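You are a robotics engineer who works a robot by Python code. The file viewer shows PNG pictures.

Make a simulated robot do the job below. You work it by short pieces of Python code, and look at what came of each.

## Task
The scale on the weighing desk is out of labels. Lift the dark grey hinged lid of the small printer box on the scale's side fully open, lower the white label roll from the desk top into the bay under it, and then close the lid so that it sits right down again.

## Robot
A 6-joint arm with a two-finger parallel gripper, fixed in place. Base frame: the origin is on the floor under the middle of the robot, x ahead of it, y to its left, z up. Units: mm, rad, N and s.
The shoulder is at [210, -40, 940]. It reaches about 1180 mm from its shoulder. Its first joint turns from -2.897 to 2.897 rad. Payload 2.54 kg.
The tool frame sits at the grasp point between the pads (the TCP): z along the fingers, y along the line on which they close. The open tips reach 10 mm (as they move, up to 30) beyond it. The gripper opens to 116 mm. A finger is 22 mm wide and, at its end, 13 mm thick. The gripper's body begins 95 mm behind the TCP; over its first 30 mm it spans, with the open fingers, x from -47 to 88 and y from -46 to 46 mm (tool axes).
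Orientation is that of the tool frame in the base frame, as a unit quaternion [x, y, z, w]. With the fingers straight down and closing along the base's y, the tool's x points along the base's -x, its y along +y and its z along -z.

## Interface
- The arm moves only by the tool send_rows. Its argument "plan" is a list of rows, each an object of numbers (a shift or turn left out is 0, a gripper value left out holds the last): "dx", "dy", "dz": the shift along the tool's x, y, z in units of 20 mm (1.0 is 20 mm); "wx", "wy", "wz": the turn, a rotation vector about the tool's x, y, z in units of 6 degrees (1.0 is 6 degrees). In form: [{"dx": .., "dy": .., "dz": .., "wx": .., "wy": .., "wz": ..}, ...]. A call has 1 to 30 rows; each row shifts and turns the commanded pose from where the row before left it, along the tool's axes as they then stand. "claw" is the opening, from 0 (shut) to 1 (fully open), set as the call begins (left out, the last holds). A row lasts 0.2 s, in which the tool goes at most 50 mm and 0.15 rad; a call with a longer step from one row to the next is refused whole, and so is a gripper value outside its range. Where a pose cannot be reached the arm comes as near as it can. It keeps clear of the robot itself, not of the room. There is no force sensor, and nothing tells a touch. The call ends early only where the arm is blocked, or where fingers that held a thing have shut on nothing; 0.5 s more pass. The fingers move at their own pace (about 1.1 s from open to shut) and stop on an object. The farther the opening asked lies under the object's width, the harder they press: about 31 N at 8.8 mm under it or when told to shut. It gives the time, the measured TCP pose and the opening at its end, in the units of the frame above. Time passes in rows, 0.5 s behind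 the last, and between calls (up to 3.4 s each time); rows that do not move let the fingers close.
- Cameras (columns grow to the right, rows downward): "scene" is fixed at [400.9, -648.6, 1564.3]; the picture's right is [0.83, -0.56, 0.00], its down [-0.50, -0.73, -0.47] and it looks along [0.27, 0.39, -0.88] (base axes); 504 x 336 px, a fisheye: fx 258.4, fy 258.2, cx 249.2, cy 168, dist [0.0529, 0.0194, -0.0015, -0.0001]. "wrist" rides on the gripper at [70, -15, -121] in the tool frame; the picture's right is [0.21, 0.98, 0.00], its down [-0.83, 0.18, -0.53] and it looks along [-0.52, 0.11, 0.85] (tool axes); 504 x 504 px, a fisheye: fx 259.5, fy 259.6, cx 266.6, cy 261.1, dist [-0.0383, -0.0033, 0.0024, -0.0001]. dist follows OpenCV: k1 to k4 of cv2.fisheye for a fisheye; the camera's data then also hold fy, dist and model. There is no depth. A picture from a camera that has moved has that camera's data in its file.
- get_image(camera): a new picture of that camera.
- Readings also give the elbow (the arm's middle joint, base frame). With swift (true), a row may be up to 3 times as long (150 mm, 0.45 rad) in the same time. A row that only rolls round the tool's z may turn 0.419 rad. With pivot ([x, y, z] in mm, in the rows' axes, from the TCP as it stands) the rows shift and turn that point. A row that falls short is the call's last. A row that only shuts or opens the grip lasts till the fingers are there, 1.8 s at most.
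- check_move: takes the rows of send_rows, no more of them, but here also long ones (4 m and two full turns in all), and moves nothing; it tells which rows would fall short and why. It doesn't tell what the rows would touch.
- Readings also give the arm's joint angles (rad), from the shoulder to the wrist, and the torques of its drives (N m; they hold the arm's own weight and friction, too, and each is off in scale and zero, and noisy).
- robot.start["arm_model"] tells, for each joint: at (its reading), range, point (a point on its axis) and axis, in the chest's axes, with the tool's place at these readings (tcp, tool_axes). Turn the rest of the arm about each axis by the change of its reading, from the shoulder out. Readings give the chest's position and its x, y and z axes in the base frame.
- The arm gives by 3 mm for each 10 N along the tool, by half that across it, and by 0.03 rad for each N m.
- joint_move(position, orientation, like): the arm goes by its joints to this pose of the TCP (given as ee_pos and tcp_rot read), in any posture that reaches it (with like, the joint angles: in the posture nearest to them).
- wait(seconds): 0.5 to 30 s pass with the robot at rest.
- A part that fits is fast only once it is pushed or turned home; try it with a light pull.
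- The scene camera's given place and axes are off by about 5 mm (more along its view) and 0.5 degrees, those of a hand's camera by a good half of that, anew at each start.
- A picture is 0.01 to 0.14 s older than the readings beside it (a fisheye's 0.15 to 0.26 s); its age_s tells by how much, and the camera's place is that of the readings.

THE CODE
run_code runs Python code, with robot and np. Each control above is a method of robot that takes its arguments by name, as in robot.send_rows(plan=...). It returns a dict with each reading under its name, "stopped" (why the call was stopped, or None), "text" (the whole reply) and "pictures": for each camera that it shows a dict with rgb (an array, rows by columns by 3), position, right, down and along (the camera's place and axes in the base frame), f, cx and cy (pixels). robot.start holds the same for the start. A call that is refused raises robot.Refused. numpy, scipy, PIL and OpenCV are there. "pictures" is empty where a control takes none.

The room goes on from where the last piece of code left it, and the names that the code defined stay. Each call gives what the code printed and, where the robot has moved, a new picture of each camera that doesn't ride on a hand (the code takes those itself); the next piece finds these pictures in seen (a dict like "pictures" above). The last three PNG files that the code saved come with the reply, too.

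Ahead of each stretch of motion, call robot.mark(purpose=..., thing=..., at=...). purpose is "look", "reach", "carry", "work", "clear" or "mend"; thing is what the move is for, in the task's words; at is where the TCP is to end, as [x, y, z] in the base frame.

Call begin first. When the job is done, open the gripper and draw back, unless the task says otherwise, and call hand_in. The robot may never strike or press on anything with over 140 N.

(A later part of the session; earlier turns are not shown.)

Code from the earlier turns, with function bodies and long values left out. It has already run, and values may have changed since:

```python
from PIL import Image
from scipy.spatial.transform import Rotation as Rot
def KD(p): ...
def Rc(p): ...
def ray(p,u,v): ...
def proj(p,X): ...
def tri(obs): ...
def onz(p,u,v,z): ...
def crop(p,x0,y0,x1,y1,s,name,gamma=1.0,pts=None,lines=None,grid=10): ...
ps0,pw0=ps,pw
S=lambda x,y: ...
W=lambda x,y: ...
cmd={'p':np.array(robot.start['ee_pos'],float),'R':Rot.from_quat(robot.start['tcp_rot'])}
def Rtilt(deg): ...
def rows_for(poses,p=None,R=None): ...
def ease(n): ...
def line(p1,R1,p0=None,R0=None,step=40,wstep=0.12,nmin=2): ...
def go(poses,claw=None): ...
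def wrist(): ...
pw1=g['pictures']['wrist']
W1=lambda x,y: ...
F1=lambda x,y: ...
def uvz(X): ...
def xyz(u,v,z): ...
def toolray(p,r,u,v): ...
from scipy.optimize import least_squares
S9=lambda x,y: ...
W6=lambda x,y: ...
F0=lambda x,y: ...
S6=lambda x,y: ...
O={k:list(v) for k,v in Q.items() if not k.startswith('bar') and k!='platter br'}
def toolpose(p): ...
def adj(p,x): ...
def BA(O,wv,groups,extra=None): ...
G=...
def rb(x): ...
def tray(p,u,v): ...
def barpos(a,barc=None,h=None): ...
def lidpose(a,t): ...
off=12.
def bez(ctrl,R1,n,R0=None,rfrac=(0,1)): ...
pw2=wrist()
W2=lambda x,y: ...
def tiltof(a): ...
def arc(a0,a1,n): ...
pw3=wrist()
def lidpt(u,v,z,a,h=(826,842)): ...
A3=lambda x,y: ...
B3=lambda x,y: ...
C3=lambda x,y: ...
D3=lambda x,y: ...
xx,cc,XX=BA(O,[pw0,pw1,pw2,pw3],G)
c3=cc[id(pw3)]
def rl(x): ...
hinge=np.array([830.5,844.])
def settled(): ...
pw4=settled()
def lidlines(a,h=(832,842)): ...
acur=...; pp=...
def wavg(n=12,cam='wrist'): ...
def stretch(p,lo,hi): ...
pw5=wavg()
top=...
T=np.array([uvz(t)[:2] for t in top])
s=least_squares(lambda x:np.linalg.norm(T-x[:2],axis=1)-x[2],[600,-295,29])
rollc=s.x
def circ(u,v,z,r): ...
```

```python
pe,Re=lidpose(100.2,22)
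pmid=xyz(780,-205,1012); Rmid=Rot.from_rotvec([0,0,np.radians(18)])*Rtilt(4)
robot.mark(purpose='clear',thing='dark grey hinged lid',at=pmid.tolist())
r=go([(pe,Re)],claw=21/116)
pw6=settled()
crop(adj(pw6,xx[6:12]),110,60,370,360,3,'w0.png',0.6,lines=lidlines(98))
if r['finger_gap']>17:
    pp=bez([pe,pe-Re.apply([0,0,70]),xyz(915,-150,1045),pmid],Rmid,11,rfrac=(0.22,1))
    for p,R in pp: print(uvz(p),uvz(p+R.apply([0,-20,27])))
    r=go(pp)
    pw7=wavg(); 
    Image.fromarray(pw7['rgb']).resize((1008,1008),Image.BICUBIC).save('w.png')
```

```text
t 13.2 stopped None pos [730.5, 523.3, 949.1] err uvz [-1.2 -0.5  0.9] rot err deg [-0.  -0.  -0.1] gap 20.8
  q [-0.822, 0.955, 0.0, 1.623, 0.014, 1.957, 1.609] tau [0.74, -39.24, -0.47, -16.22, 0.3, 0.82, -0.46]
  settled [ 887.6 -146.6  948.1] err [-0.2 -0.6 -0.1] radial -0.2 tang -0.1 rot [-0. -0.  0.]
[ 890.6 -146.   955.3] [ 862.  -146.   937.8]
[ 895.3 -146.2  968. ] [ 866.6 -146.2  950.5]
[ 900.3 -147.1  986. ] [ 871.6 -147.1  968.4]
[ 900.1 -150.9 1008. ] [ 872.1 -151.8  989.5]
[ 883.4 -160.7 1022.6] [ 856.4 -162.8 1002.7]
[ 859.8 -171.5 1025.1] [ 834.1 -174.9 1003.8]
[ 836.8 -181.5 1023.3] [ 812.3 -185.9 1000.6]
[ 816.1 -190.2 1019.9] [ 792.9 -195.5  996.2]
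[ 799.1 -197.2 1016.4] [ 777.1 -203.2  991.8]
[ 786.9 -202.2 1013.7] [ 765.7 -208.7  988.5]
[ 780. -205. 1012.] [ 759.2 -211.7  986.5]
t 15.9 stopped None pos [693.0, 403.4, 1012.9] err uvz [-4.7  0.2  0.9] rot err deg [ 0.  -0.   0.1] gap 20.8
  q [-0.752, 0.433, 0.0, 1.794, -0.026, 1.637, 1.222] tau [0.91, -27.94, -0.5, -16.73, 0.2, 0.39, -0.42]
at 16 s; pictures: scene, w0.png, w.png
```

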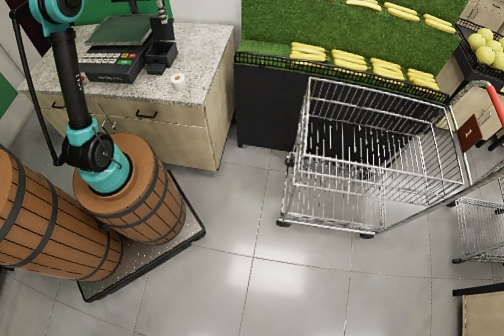

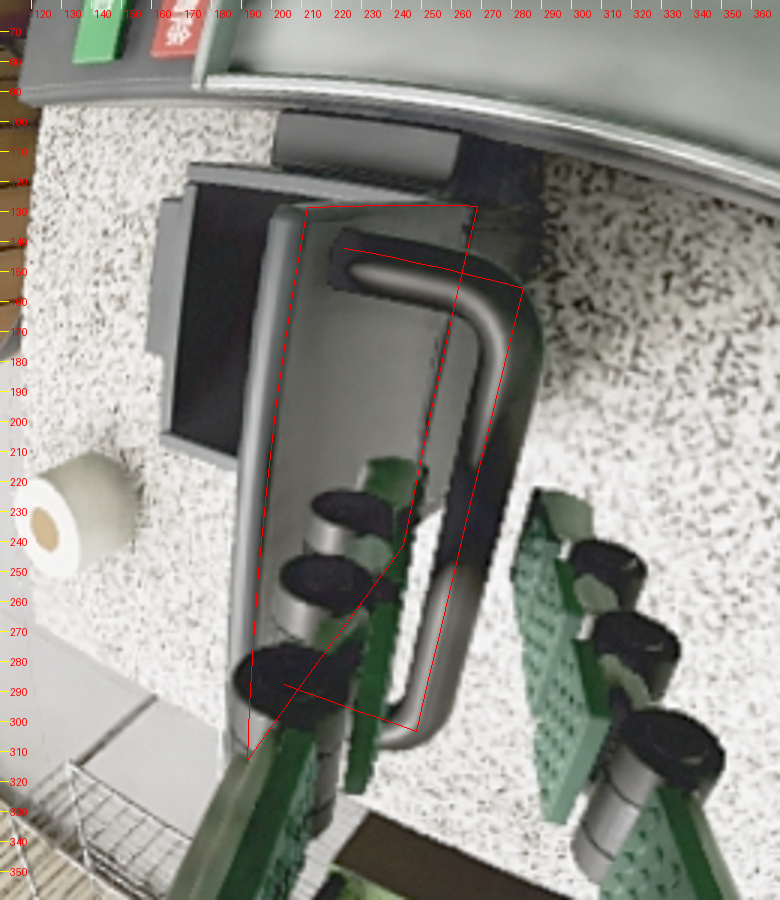

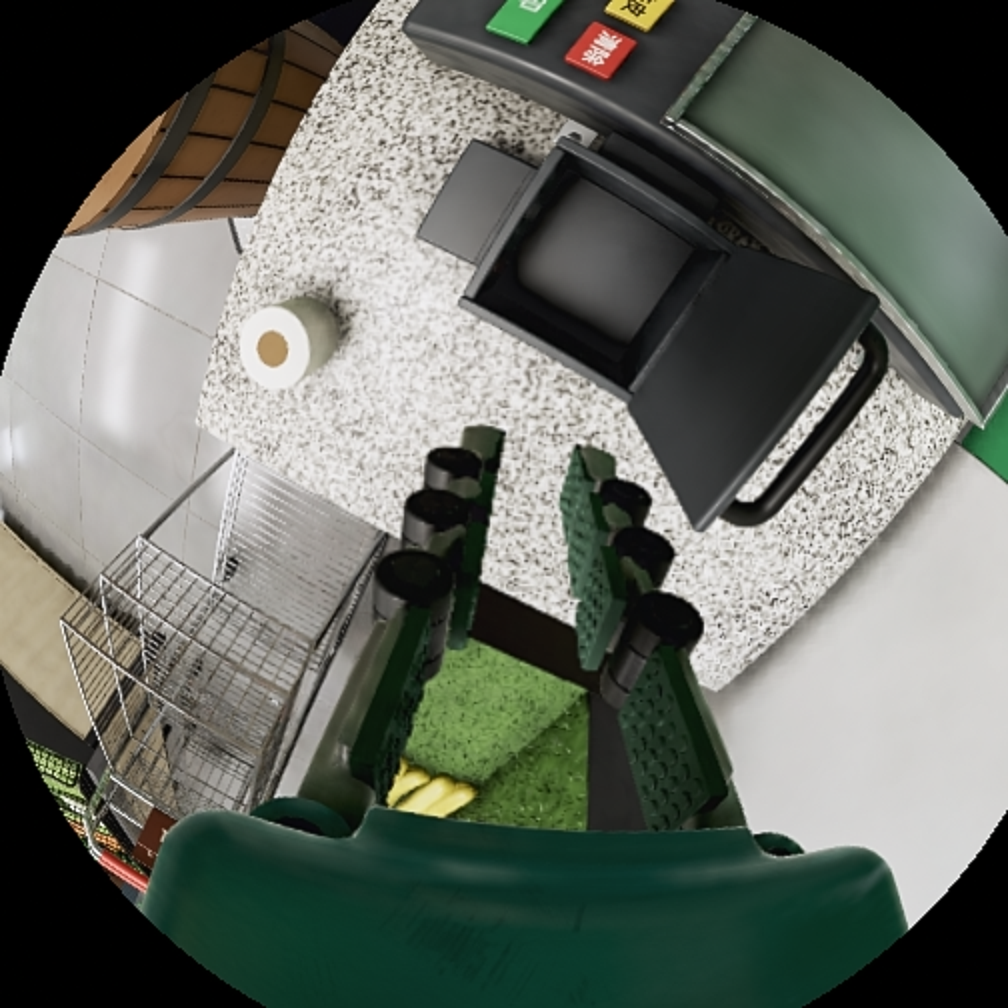

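```python
pw7=wavg(10)
crop(pw7,200,55,380,215,7,'w.png',0.45)
crop(pw7,110,135,185,205,10,'w3.png',1.3)
crop(pw7,300,120,460,280,6,'w2.png',0.5)
```

```text
at 16 s; pictures: w.png, w3.png, w2.png
```

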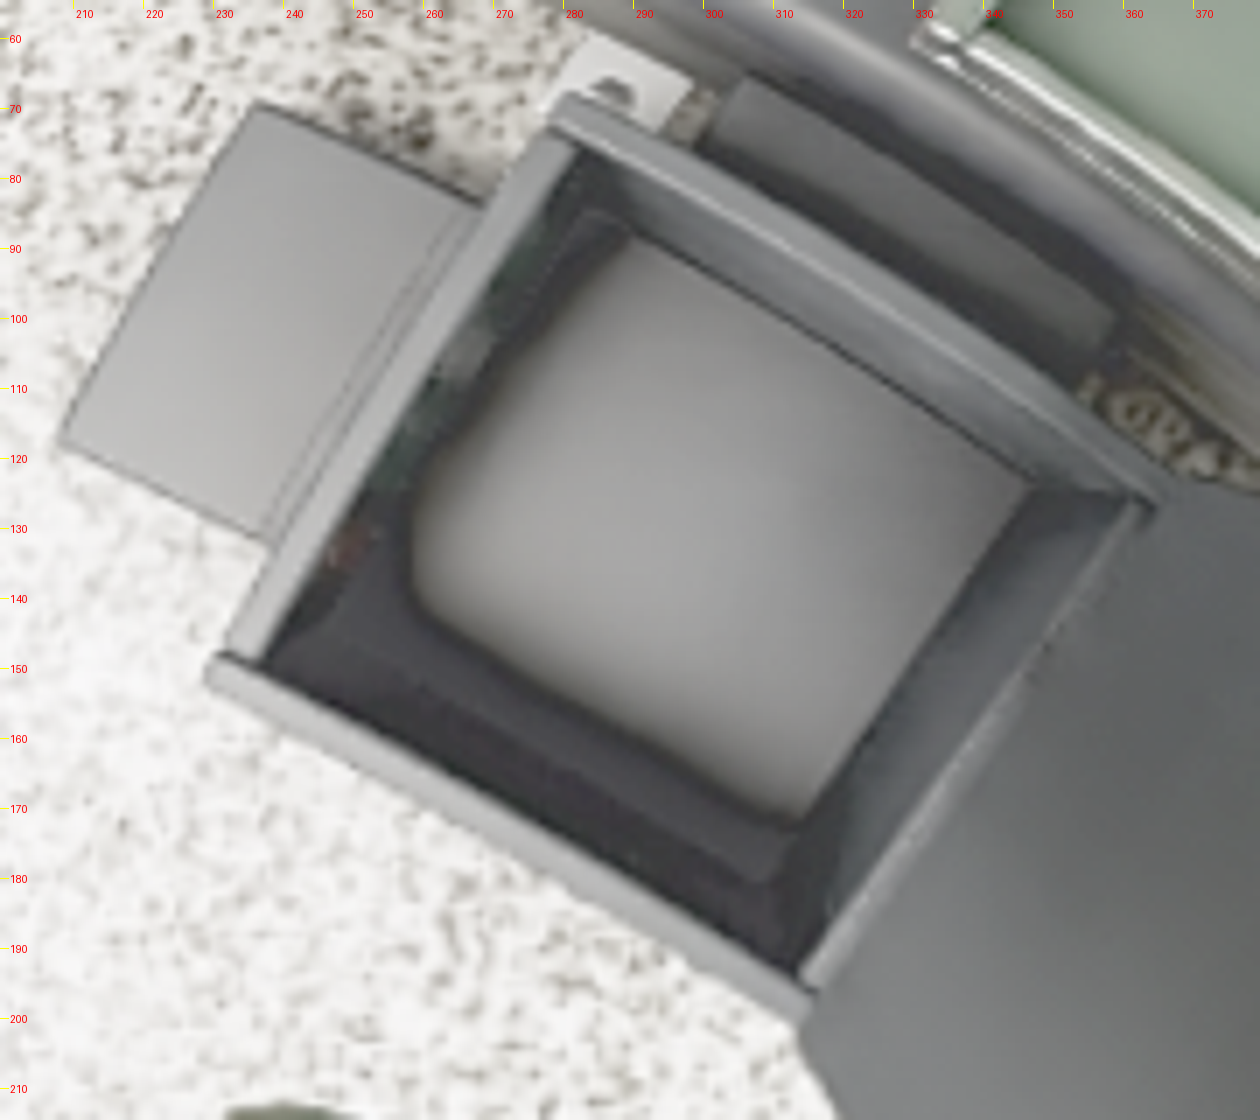

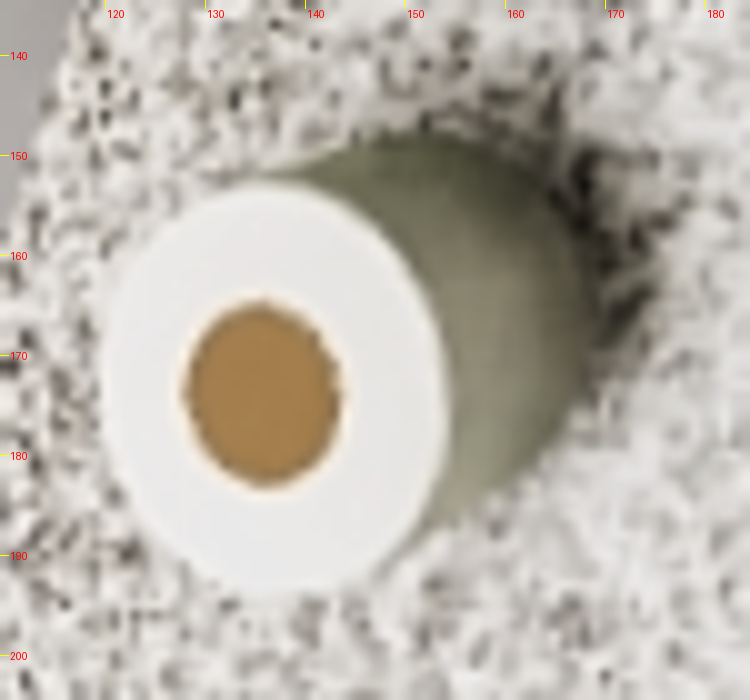

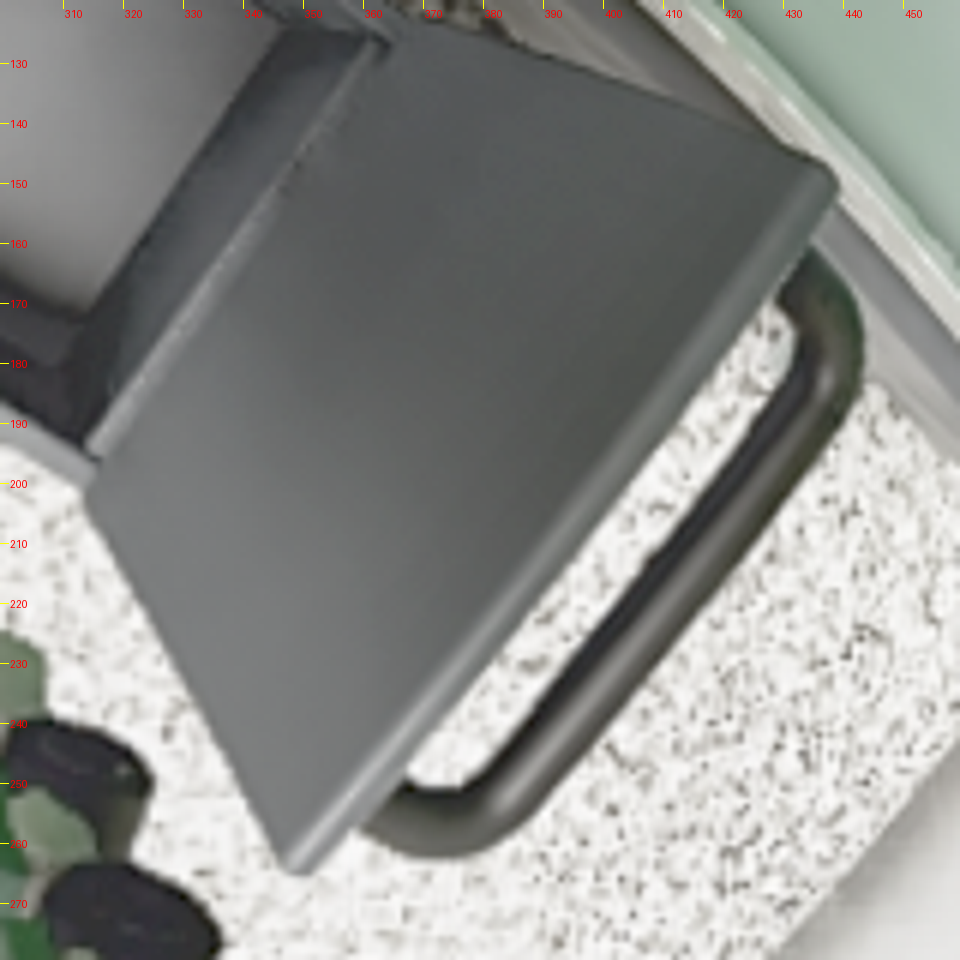

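```python
A7=lambda x,y:(pw7,200+x/7-.5,55+y/7-.5)
C7=lambda x,y:(pw7,110+x/10-.5,135+y/10-.5)
F7=lambda x,y:(pw7,x/2-.5,y/2-.5)
A5=lambda x,y:(pw5,110+x/4-.5,60+y/4-.5)
O['roll']+= [C7(263,395),A5(69,703)]; O['tray fl']+=[A7(256,103),A5(222,265)]; O['tray fr']+=[A7(55,440),A5(203,468)]; O['red'].append(F7(601,50)); O['desk fr'].append(F7(195,424)); O['desk br'].append(F7(717,692))
O['rim fl']=[A3(150,326),A7(580,148),(pw5,150+226/8-.5,100+168/8-.5)]
O['rim fr']=[B3(143,158),A7(259,666),(pw5,150+160/8-.5,100+828/8-.5)]
O['rim ofr']=[B3(86,192),A7(200,683),A5(221,591)]
G2=G+[['rim fl','rim fr','rim ofr']]
xx,cc,XX=BA(O,[pw0,pw1,pw2,pw3,pw5,pw7],G2)
c7=cc[id(pw7)]; c3=cc[id(pw3)]
zr=XX['rim fl'][2]
rim=np.array([uvz(onz(c7,*A7(*c)[1:],zr)) for c in [(580,148),(259,666),(797,980),(1130,497)]]); print(rim, rim.mean(0))
for z in (762,766,770,775):
    print(z,[uvz(onz(c7,*A7(*c)[1:],z))[:2] for c in [(592,208),(320,632),(762,888),(1036,486),(800,338),(550,764),(900,676)]])
def cfit(p,pts,z):
    T=np.array([uvz(onz(p,u,v,z))[:2] for _,u,v in pts]); s=least_squares(lambda x:np.linalg.norm(T-x[:2],axis=1)-x[2],[600,-295,29]); return s.x
zt=XX['roll'][2]
rc=cfit(c7,[C7(*c) for c in [(270,182),(160,222),(100,370),(140,520),(270,596),(390,550),(450,400),(400,250)]],zt); print(rc)
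for z in (756,760,764,768):
    print(z,[round(np.linalg.norm(uvz(onz(cc[id(p)],u,v,z))[:2]-rc[:2]),1) for p,u,v in [C7(430,130),C7(530,175),C7(590,270),C7(598,340),C3(380,128),C3(500,180),C3(578,310)]])
```

```text
cost 55.04252472928811 
 [[ 2.76  0.62  0.03 -0.2   0.71  0.24]
 [ 0.22 -0.53  1.39 -0.01  0.26  0.13]
 [-0.16  0.42 -0.07 -0.05 -0.01  0.  ]
 [ 0.12 -1.07 -1.19  0.01  0.04 -0.41]
 [ 0.74  0.85  0.15 -0.02  0.03  0.04]
 [-1.69 -1.02  1.94  0.02  0.07  0.31]
 [ 0.21  0.57 -0.1  -0.05 -0.   -0.01]
 [ 0.35 -0.09 -0.09  0.1  -0.07  0.01]]
roll [ 600.2 -295.1  811.8] sd [1.9 2.1 2.3] res [0.4 0.5 0.4 0.6 0.3 0.5]
lid front right [ 712.9 -202.   845. ] sd [2.2 1.8 2.2] res [0.1 0.9 0.3]
lid front left [711.9 -86.4 845.1] sd [2.1 1.7 2.2] res [0.5 0.7 0.8 0.6]
lid back left [827.4 -86.6 844.9] sd [2.4 2.1 2.2] res [0.1 0.8 0.6]
tray fl [ 657.8 -107.3  788.6] sd [2.  1.7 2. ] res [0.6 0.9 0.2 0.1 0.1 0.2 0.3]
tray fr [ 658.2 -183.9  788.8] sd [1.9 1.8 2. ] res [0.6 0.6 0.4 0.2 0.5 0.2 0.2]
post left [731.  -94.5 845.3] sd [2.1 1.7 2.2] res [0.1 0.4 0.6 0.3]
post right [ 730.8 -193.4  845.1] sd [2.2 1.8 2.3] res [0.5 0.  0.6]
red [701.4 -26.4 843.1] sd [2.1 1.8 2.2] res [0.3 0.2 0.5 0.3 0.3]
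yellow [701.7  17.5 843. ] sd [2.3 1.9 2.3] res [0.4 0.7 0.3]
green [652.8  -6.5 841.5] sd [2.2 1.8 3. ] res [0.3 0.3 0.1]
lid back right [ 828.5 -202.2  845. ] sd [3.1 2.6 2.3] res [0.8 0.2]
pl br [1020.9  -55.7  882.4] sd [4.  3.7 3.2] res [0.9 0.7 0.3]
pl fl [754.5 295.9 882.4] sd [3.  3.2 3.3] res [0.5 0.2]
pl fr [759.1 -59.1 882.3] sd [2.3 2.  3.2] res [0.9 2.3 0.5]
pl bl [1025.5  299.1  882.4] sd [3.8 4.6 3.3] res [0.5 0.2]
desk br [1129.3 -427.8  758.9] sd [4.5 2.8 3. ] res [0.5 0.7 0.3 1.9 0.9]
desk fr [ 509.8 -429.9  759. ] sd [2.2 3.2 3. ] res [0.8 1.5 1.2 1.6]
scale fr [588.3 -55.  831.5] sd [2.2 1.8 3.1] res [0.8 0.5 0.1]
knob [567.3 238.6 801.7] sd [2.9 3.1 5.8] res [0.6 0.3]
bolt [712.1 -71.7 767.1] sd [2.1 1.8 2.7] res [0.4 0.3 0.2]
bracket [808.1 -62.  811.4] sd [2.6 2.5 3.6] res [0.4 0.3]
bracket2 [733.5 -62.8 808.9] sd [2.1 1.8 2.3] res [0.6 0.4 0.7]
rim fl [719.3 -94.1 833.7] sd [2.1 1.7 2. ] res [0.3 0.3 0.1]
rim fr [ 720.  -197.4  833.9] sd [1.9 1.8 2.1] res [0.9 0.5 0.4]
rim ofr [ 712.4 -204.6  833.9] sd [1.9 1.8 2.1] res [0.3 0.3 0.2]
[[ 718.9  -94.1  833.7]
 [ 719.4 -197.1  833.7]
 [ 823.9 -197.2  833.7]
 [ 823.1  -94.2  833.7]] [ 771.3 -145.7  833.7]
762 [array([720.4, -93.3]), array([ 719.7, -198.4]), array([ 824.6, -198.1]), array([823.9, -93.6]), array([768.6, -95.2]), array([ 773.9, -199. ]), array([ 823.3, -144.1])]
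766 [array([720.7, -93.8]), array([ 720. , -197.8]), array([ 823.8, -197.4]), array([823.1, -94.1]), array([768.4, -95.6]), array([ 773.6, -198.4]), array([ 822.4, -144. ])]
770 [array([721. , -94.3]), array([ 720.3, -197.2]), array([ 823. , -196.8]), array([822.3, -94.6]), array([768.2, -96.1]), array([ 773.3, -197.7]), array([ 821.6, -144. ])]
775 [array([721.4, -95. ]), array([ 720.7, -196.4]), array([ 821.9, -196. ]), array([821.3, -95.2]), array([767.9, -96.7]), array([ 773. , -196.9]), array([ 820.6, -143.9])]
[ 600.9 -294.7   31. ]
756 [np.float64(30.2), np.float64(28.0), np.float64(28.5), np.float64(29.5), np.float64(26.5), np.float64(22.6), np.float64(25.3)]
760 [np.float64(30.7), np.float64(29.7), np.float64(30.4), np.float64(31.1), np.float64(27.9), np.float64(25.9), np.float64(27.2)]
764 [np.float64(31.3), np.float64(31.4), np.float64(32.4), np.float64(32.8), np.float64(29.8), np.float64(29.2), np.float64(29.5)]
768 [np.float64(32.1), np.float64(33.2), np.float64(34.4), np.float64(34.6), np.float64(31.8), np.float64(32.5), np.float64(31.9)]
at 16 s; pictures: none, as the robot has not moved
```

```python
RA=Rot.from_quat([0,1,0,0]); 
Rr=Rot.from_rotvec([0,np.radians(-8),0])*RA
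print(Rr.apply([0,0,-95]),uvz(Rr.apply([-47,46,-95])))
rollp=xyz(600.4,-295,807.5)
pg=rollp+np.array([1.0,0,0])
pp=bez([cmd['p'],pg+[20,70,175],pg+[0,0,130],pg],Rr,13,rfrac=(0,0.7))
print(robot.check_move(plan=rows_for(pp))['text'])
for p,R in pp[-7:]: print(p-pg)
robot.mark(purpose='reach',thing='white label roll',at=pg.tolist())
r=go(pp,claw=90/116)
pw8=wavg(3); print(uvz(toolpose(pw8)[0]))
crop(adj(pw8,xx[6:12]),130,130,410,410,4,'w.png',1,lines=[circ(600.4,-295,812,31.3),circ(600.4,-295,763,31.3)])
```

```text
[-13.2   0.   94.1] [ 56.1   9.  100.6]
every row is in reach
[ 12.6  41.4 131. ]
[  6.6  22.3 103.6]
[ 3.  10.1 74.8]
[ 1.1  3.8 48. ]
[ 0.3  1.  25.8]
[0.  0.1 9.6]
[0. 0. 0.]
t 19.6 stopped None pos [635.0, 215.8, 809.3] err uvz [ 0.5 -0.7  1.8] rot err deg [ 0.2  0.2 -0.1] gap 89.9
  q [-0.579, 0.293, 0.0, 2.491, -0.075, 1.457, 0.583] tau [1.2, -19.18, -0.41, -11.58, 0.24, 0.04, -0.47]
[ 602.2 -295.3  808.8]
at 20 s; pictures: scene, w.png
```

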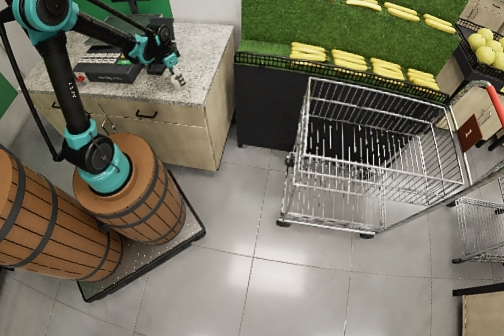

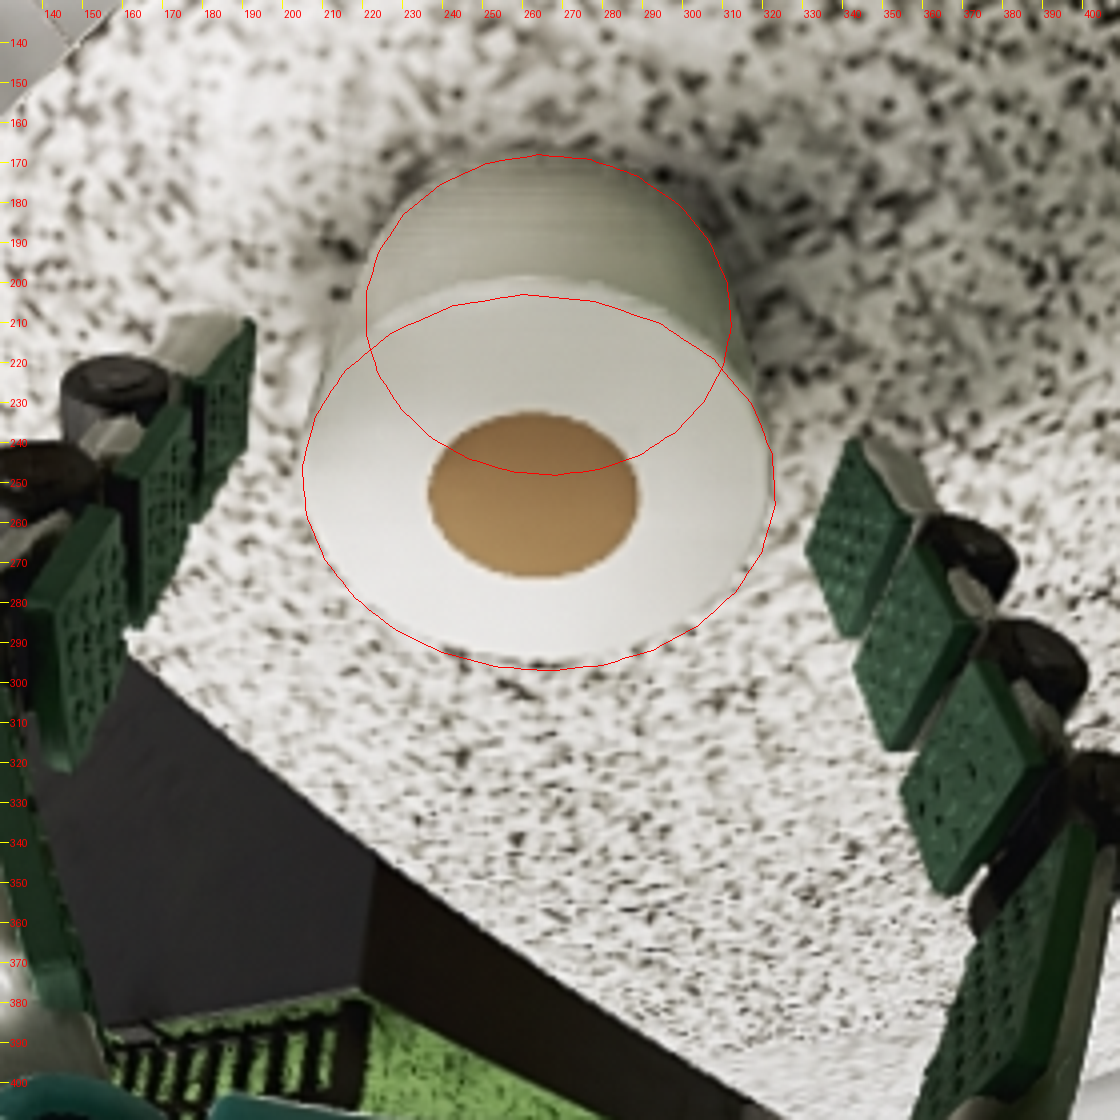

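```python
A8=lambda x,y:(pw8,130+x/4-.5,130+y/4-.5)
c8=adj(pw8,xx[6:12])
for z in (808,810,812): print(z,cfit(c8,[A8(*c) for c in [(525,275),(400,310),(306,450),(370,605),(540,662),(700,610),(767,480),(680,325)]],z))
pg2=pg+np.array([-2.5,0,-1.5])
robot.mark(purpose='reach',thing='white label roll',at=pg2.tolist())
r=go([(pg2,Rr)]*3,claw=55/116)
pw9=wavg(3); print(uvz(toolpose(pw9)[0]))
crop(adj(pw9,xx[6:12]),110,130,430,430,3,'w.png',0.8,lines=[circ(600.4,-295,812,31.3),circ(600.4,-295,763,31.3)])
```

```text
808 [ 600.9 -296.2   32.1]
810 [ 599.6 -295.3   31.6]
812 [ 598.4 -294.3   31. ]
t 20.3 stopped None pos [631.4, 214.3, 809.1] err uvz [-1.3 -1.   3.1] rot err deg [ 0.2  0.2 -0.1] gap 62.7
  q [-0.581, 0.29, 0.0, 2.496, -0.075, 1.459, 0.585] tau [0.63, -18.61, -0.47, -11.73, 0.11, 0.03, -0.41]
[ 597.7 -294.1  807.6]
at 20 s; pictures: scene, w.png
```

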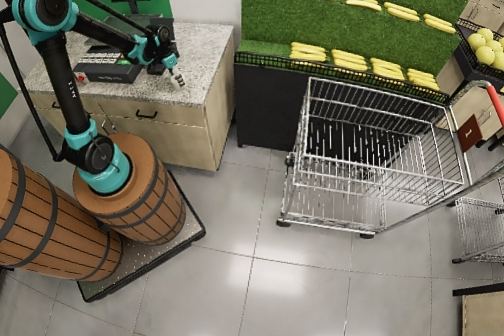

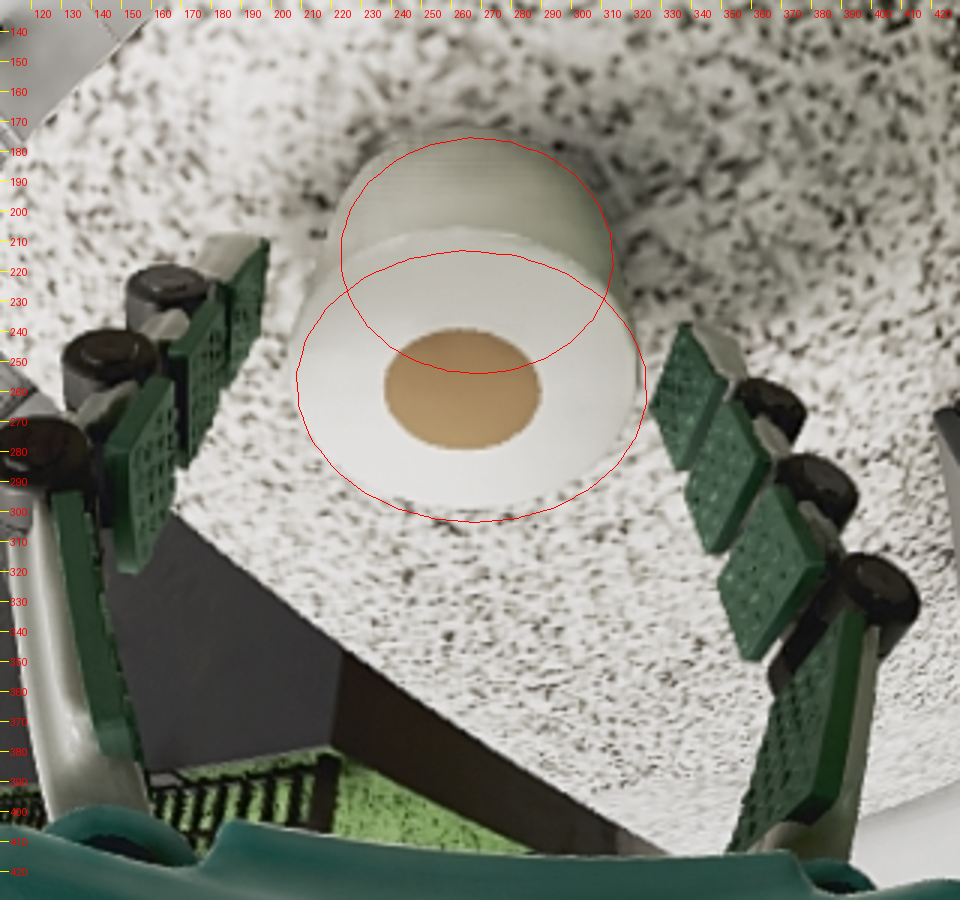

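```python
pw9=wavg(3); print(uvz(toolpose(pw9)[0])); zgrasp=toolpose(pw9)[0][2]
crop(adj(pw9,xx[6:12]),110,130,430,430,3,'w0.png',0.8)
ph=xyz(770.5,-145.5,893)
pp=bez([cmd['p'],cmd['p']+[0,0,135],ph+xyz(-45,-40,45),ph],Rr,14)
for p,R in pp: print(uvz(p))
robot.mark(purpose='carry',thing='white label roll',at=xyz(770.5,-145.5,813).tolist())
r=go(pp)
```

```text
[ 597.7 -294.1  807.6]
[ 599.5 -293.8  814.1]
[ 600.5 -292.9  827.7]
[ 603.7 -290.2  845.8]
[ 610.8 -284.1  866.9]
[ 623.3 -273.4  887.6]
[ 641.1 -258.   904.3]
[ 662.4 -239.6  915.2]
[ 684.9 -220.1  920.2]
[ 706.8 -201.2  920.4]
[ 726.7 -183.9  916.9]
[ 743.5 -169.3  911. ]
[ 756.5 -157.9  904.1]
[ 765.5 -150.   897.6]
[ 770.5 -145.5  893. ]
t 23.5 stopped None pos [647.1, 440.7, 891.6] err uvz [-1.3 -0.4 -1.4] rot err deg [0.  0.1 0.1] gap 62.7
  q [-0.874, 0.442, 0.0, 2.122, -0.108, 1.482, 0.88] tau [0.64, -27.18, -0.36, -15.9, 0.1, -0.05, -0.47]
at 24 s; pictures: scene, w0.png
```

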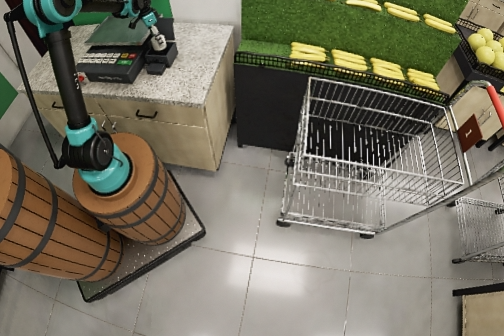

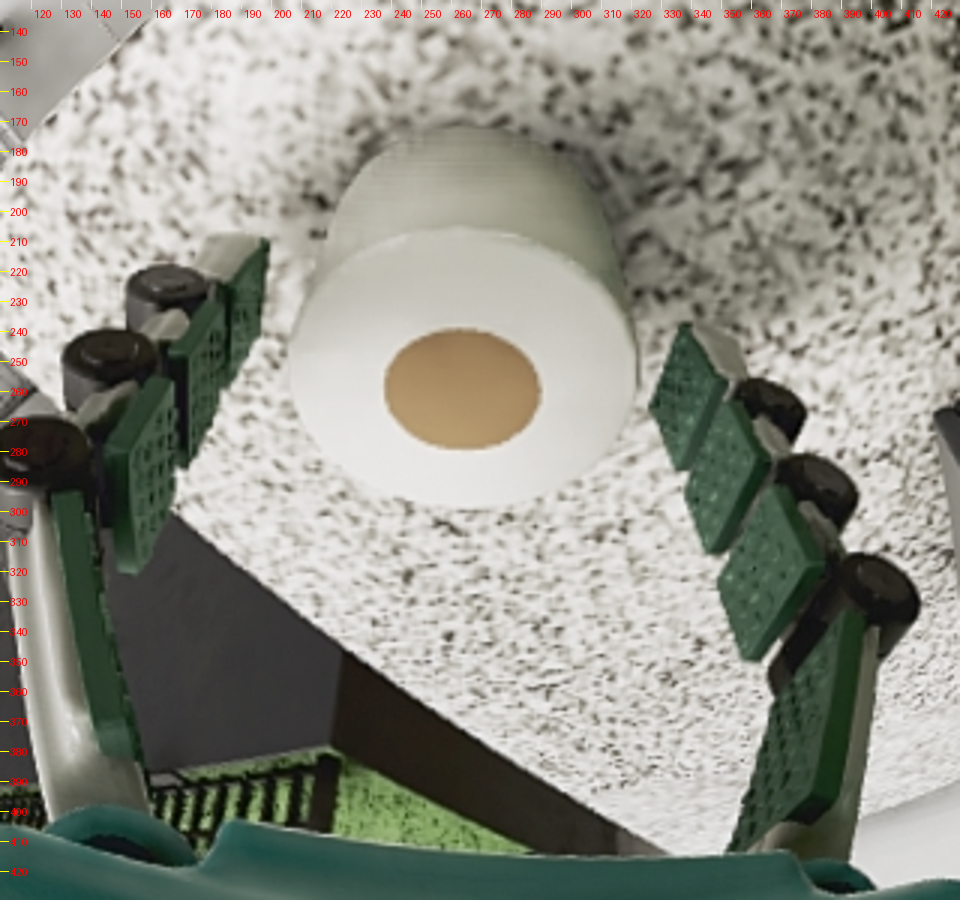

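```python
pw10=wavg(6); c10=adj(pw10,xx[6:12]); print(uvz(toolpose(pw10)[0]))
rimL=[xyz(*q) for q in list(rim)+[rim[0]]]
crop(c10,130,100,410,380,4,'w.png',0.55,lines=[rimL])
Image.fromarray(pw10['rgb']).resize((1008,1008),Image.BICUBIC).save('w2.png')
crop(wavg(4,'scene'),110,0,200,90,11,'s.png',0.6)
```

```text
[ 769.6 -146.5  892.5]
at 24 s; pictures: w.png, w2.png, s.png
```

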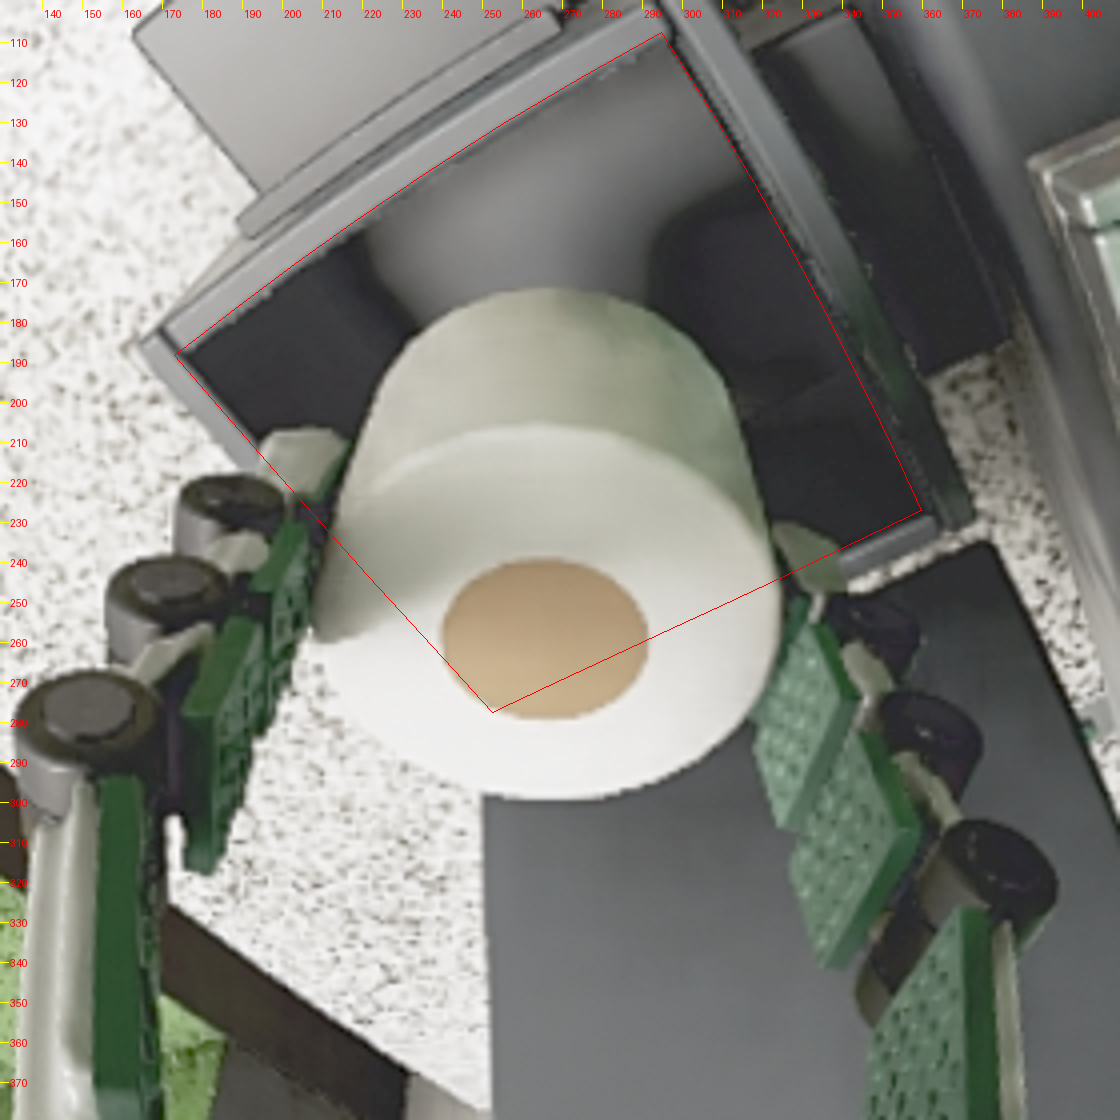

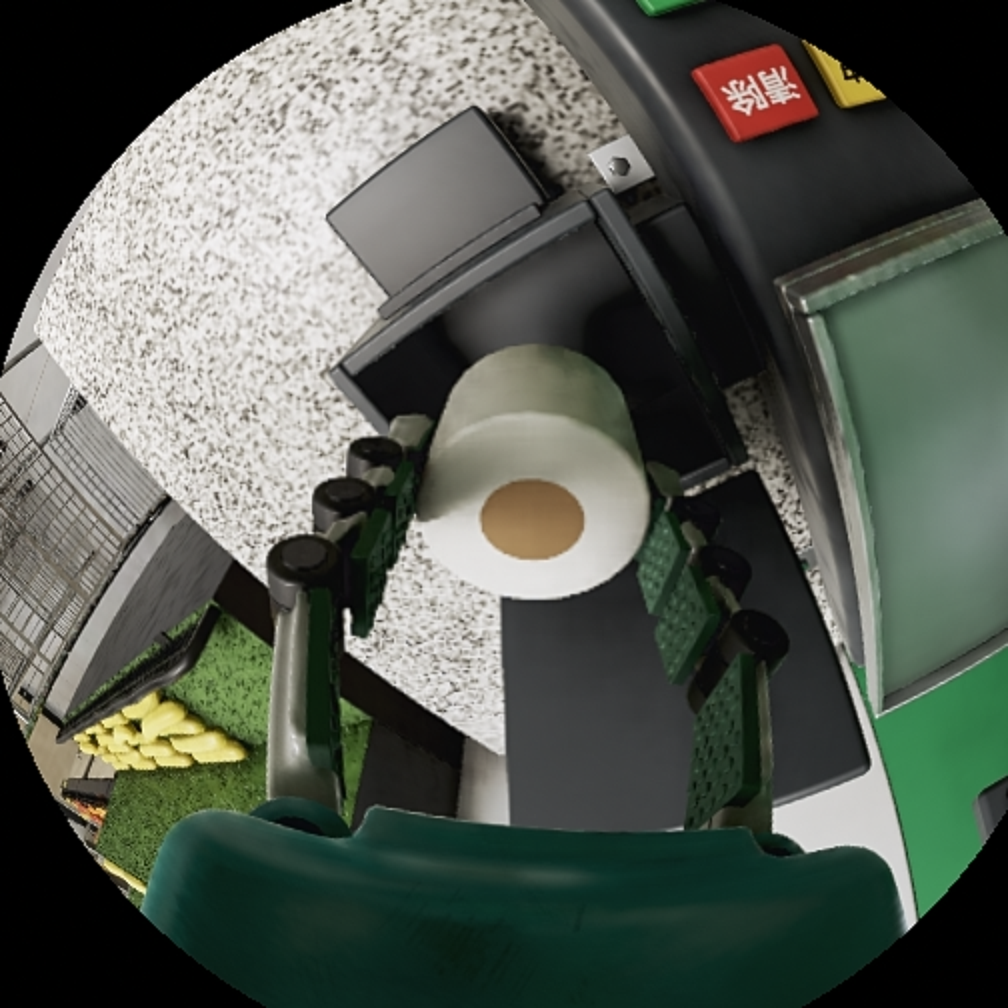

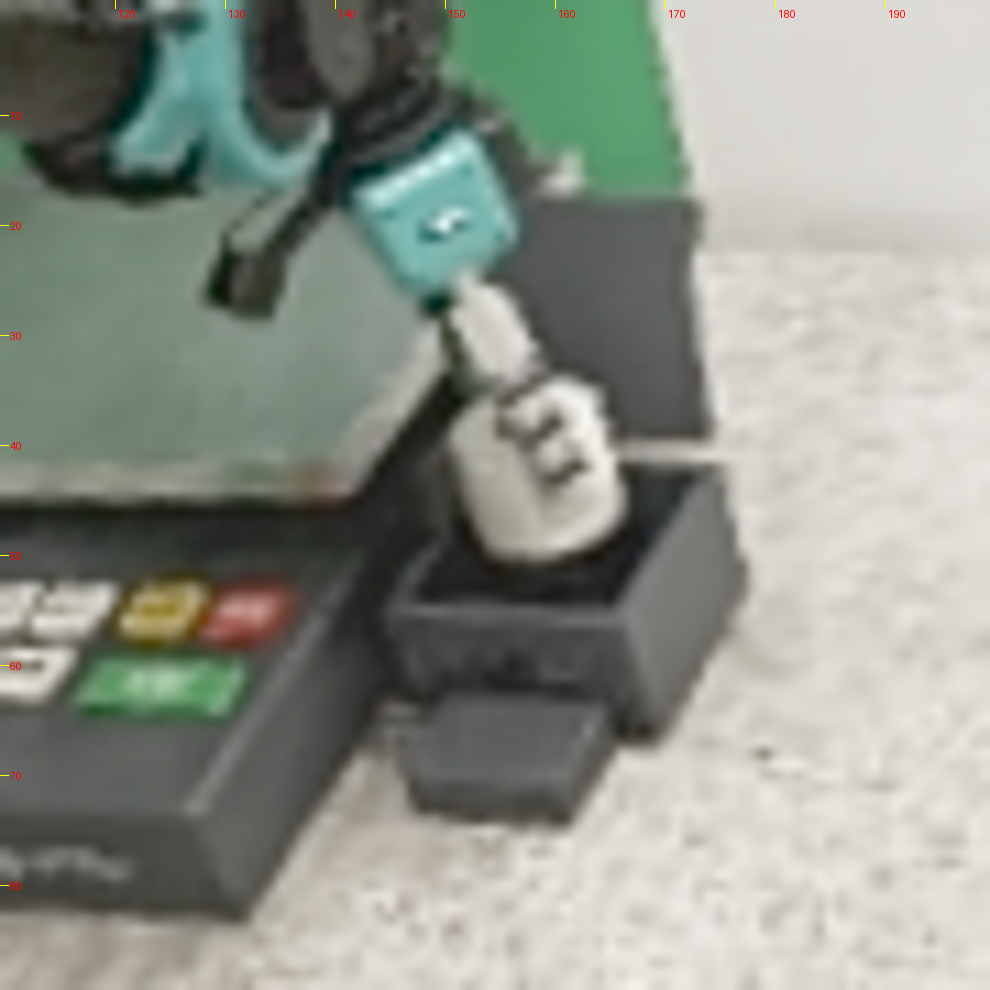

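```python
pd=xyz(772.5,-146,813.5)
robot.mark(purpose='carry',thing='white label roll',at=pd.tolist())
r=go(bez([cmd['p'],pd+[0,0,65],pd+[0,0,40],pd],Rr,9))
pw11=wavg(4); c11=adj(pw11,xx[6:12]); print(uvz(toolpose(pw11)[0]))
crop(c11,70,50,470,450,3,'w.png',0.55,lines=[rimL])
crop(wavg(4,'scene'),110,0,200,90,11,'s.png',0.6)
```

```text
t 25.6 stopped None pos [649.5, 441.8, 817.3] err uvz [-0.8 -0.9  3.8] rot err deg [ 0. -0.  0.] gap 62.7
  q [-0.871, 0.548, 0.0, 2.293, -0.108, 1.48, 0.876] tau [0.28, -25.91, -0.44, -9.78, 0.31, 0.86, -0.43]
[ 771.7 -147.4  816. ]
at 26 s; pictures: scene, w.png, s.png
```

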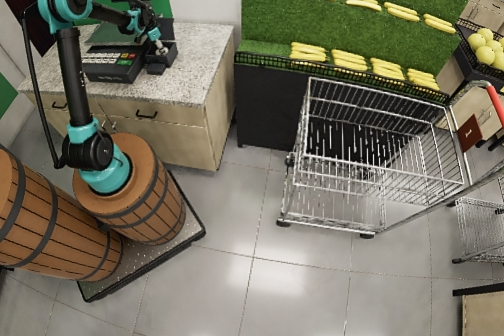

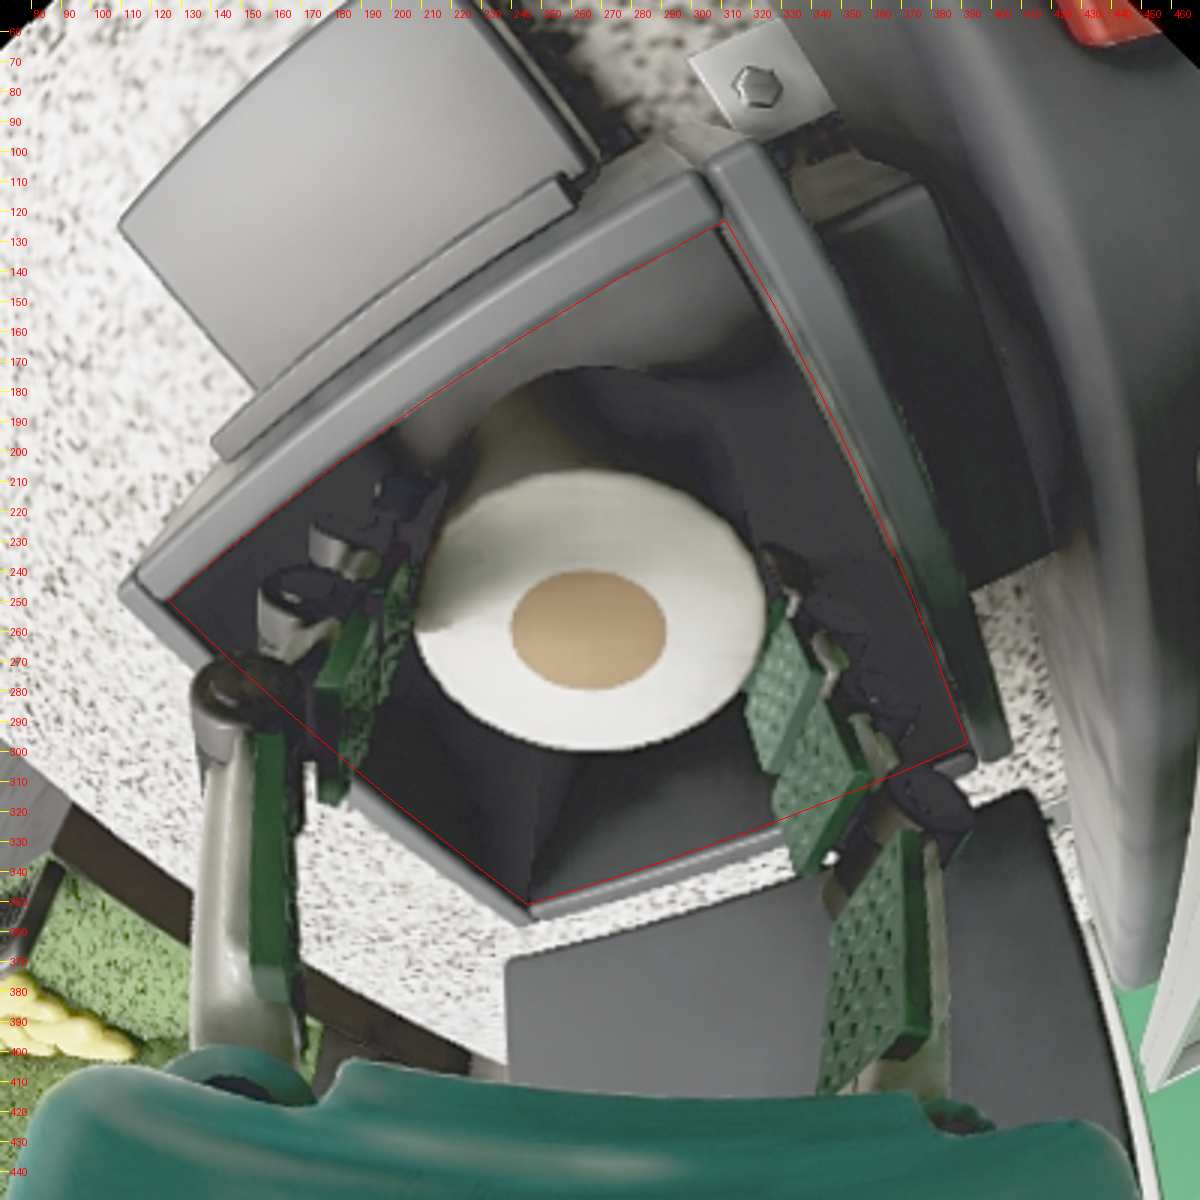

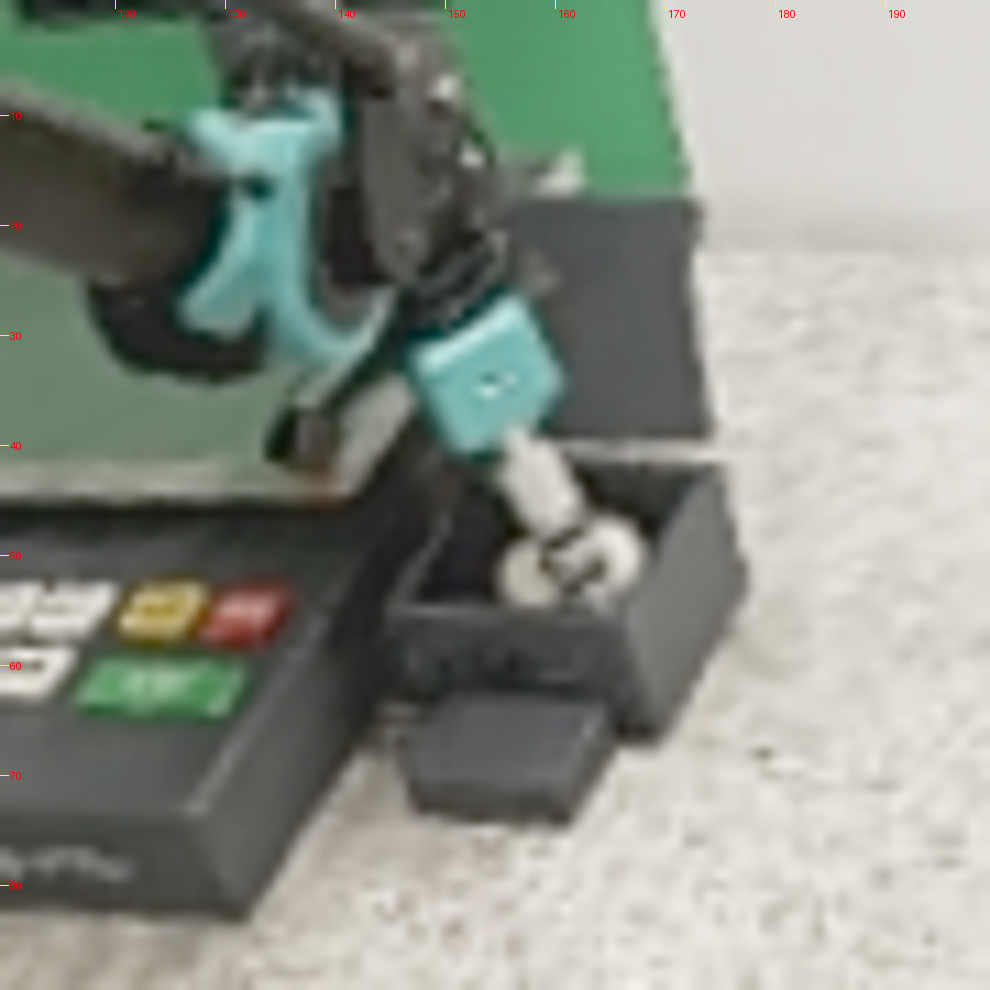

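```python
pu=xyz(772.5,-145.5,872)
robot.mark(purpose='clear',thing='white label roll',at=pu.tolist())
r=go([(xyz(772.5,-145.5,815.5),Rr)]*2,claw=69/116)
if r['finger_gap']>66:
    r=go(line(pu,Rr,step=18))
pw12=wavg(3); crop(pw12,70,50,470,450,2,'w.png',0.55)
def handpts(gap):
    P=[]
    for sx in(-12,12):
        for sy in(-1,1):
            P+=[[sx,sy*gap/2,27],[sx,sy*(gap/2+11),26],[sx,sy*(gap/2+19.5),2],[sx,sy*(gap/2+19.5),-25],[sx,sy*(gap/2+20),-50],[sx,sy*46,-75]]
    P+=[[x,y,-95] for x in(-47,88) for y in(-46,46)]
    return np.array(P,float)
def lidclear(p,R,gap,a=100):
    H=np.array([uvz(q) for q in p+R.apply(handpts(gap))])
    B=np.array([barpos(-a,h[[0,2]],np.array([832,842.])) for h in H])
    du=np.maximum(np.maximum(712-B[:,0],B[:,0]-828),0); dz=np.maximum(np.maximum(835-B[:,1],B[:,1]-845),0)
    return np.hypot(du,dz).min()
pe,Re=lidpose(100.0,22)
pp2=bez([cmd['p'],xyz(760,-146,1030),xyz(840,-146,1075),pe-Re.apply([0,0,110]),pe-Re.apply([0,0,55]),pe],Re,17,rfrac=(0.03,0.78))
for p,R in pp2: print(uvz(p),round(lidclear(p,R,21),1),round(lidclear(p,R,69),1),Re.inv().apply(p+R.apply([0,0,27])-pe))
print(robot.check_move(plan=rows_for(pp2))['text'])
```

```text
t 26.3 stopped None pos [647.9, 441.9, 815.1] err uvz [-1.9 -0.2 -0.4] rot err deg [ 0. -0.  0.] gap 69.4
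  q [-0.873, 0.548, 0.0, 2.297, -0.108, 1.48, 0.878] tau [0.45, -27.41, -0.39, -13.36, 0.17, 0.11, -0.44]
t 27.7 stopped None pos [646.1, 442.4, 873.1] err uvz [-2.8  1.5  1.1] rot err deg [0.  0.1 0. ] gap 69.4
  q [-0.876, 0.469, 0.0, 2.166, -0.108, 1.482, 0.881] tau [0.18, -26.81, -0.41, -14.7, 0.07, -0.04, -0.4]
[ 772.  -145.5  878.9] 25.4 11.8 [ -2.2 -68.5 131.5]
[ 771.5 -145.6  889.8] 31.1 13.9 [ -2.3 -73.5 121.8]
[ 771.5 -145.6  904.7] 33.1 15.0 [ -2.5 -79.9 108.3]
[ 772.5 -145.7  923.1] 34.6 15.6 [ -2.6 -86.7  91.3]
[ 775.4 -145.7  944.4] 34.8 14.8 [ -2.7 -93.1  70.9]
[ 781.4 -145.8  967.6] 32.5 11.5 [ -2.7 -97.5  47.6]
[ 791.7 -145.8  991.2] 32.5 11.1 [ -2.6 -98.2  22.2]
[ 807.5 -145.9 1013. ] 29.4 17.4 [ -2.3 -93.1  -3.6]
[ 829.  -145.9 1029.8] 38.0 34.1 [ -1.9 -80.9 -26.9]
[ 854.5 -146.  1038. ] 48.2 47.6 [ -1.4 -61.7 -43.9]
[ 879.8 -146.  1034.5] 51.7 59.5 [ -0.7 -38.2 -49.9]
[ 896.9 -146.  1018.3] 43.1 45.6 [ -0.  -17.4 -41.3]
[ 901.1 -146.   997.4] 26.8 25.8 [  0.   -5.7 -23.5]
[ 898.4 -146.   979.3] 13.4 7.5 [ 0.  -1.5 -5.7]
[ 894.  -146.   965.1] 10.2 0.0 [ 0.  -0.2  9.1]
[ 890.1 -146.   954.8] 7.3 0.0 [ 0.  -0.  20.1]
[ 887.5 -146.   948.4] 3.4 0.0 [ 0.  0. 27.]
every row is in reach
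at 28 s; pictures: scene, w.png
```

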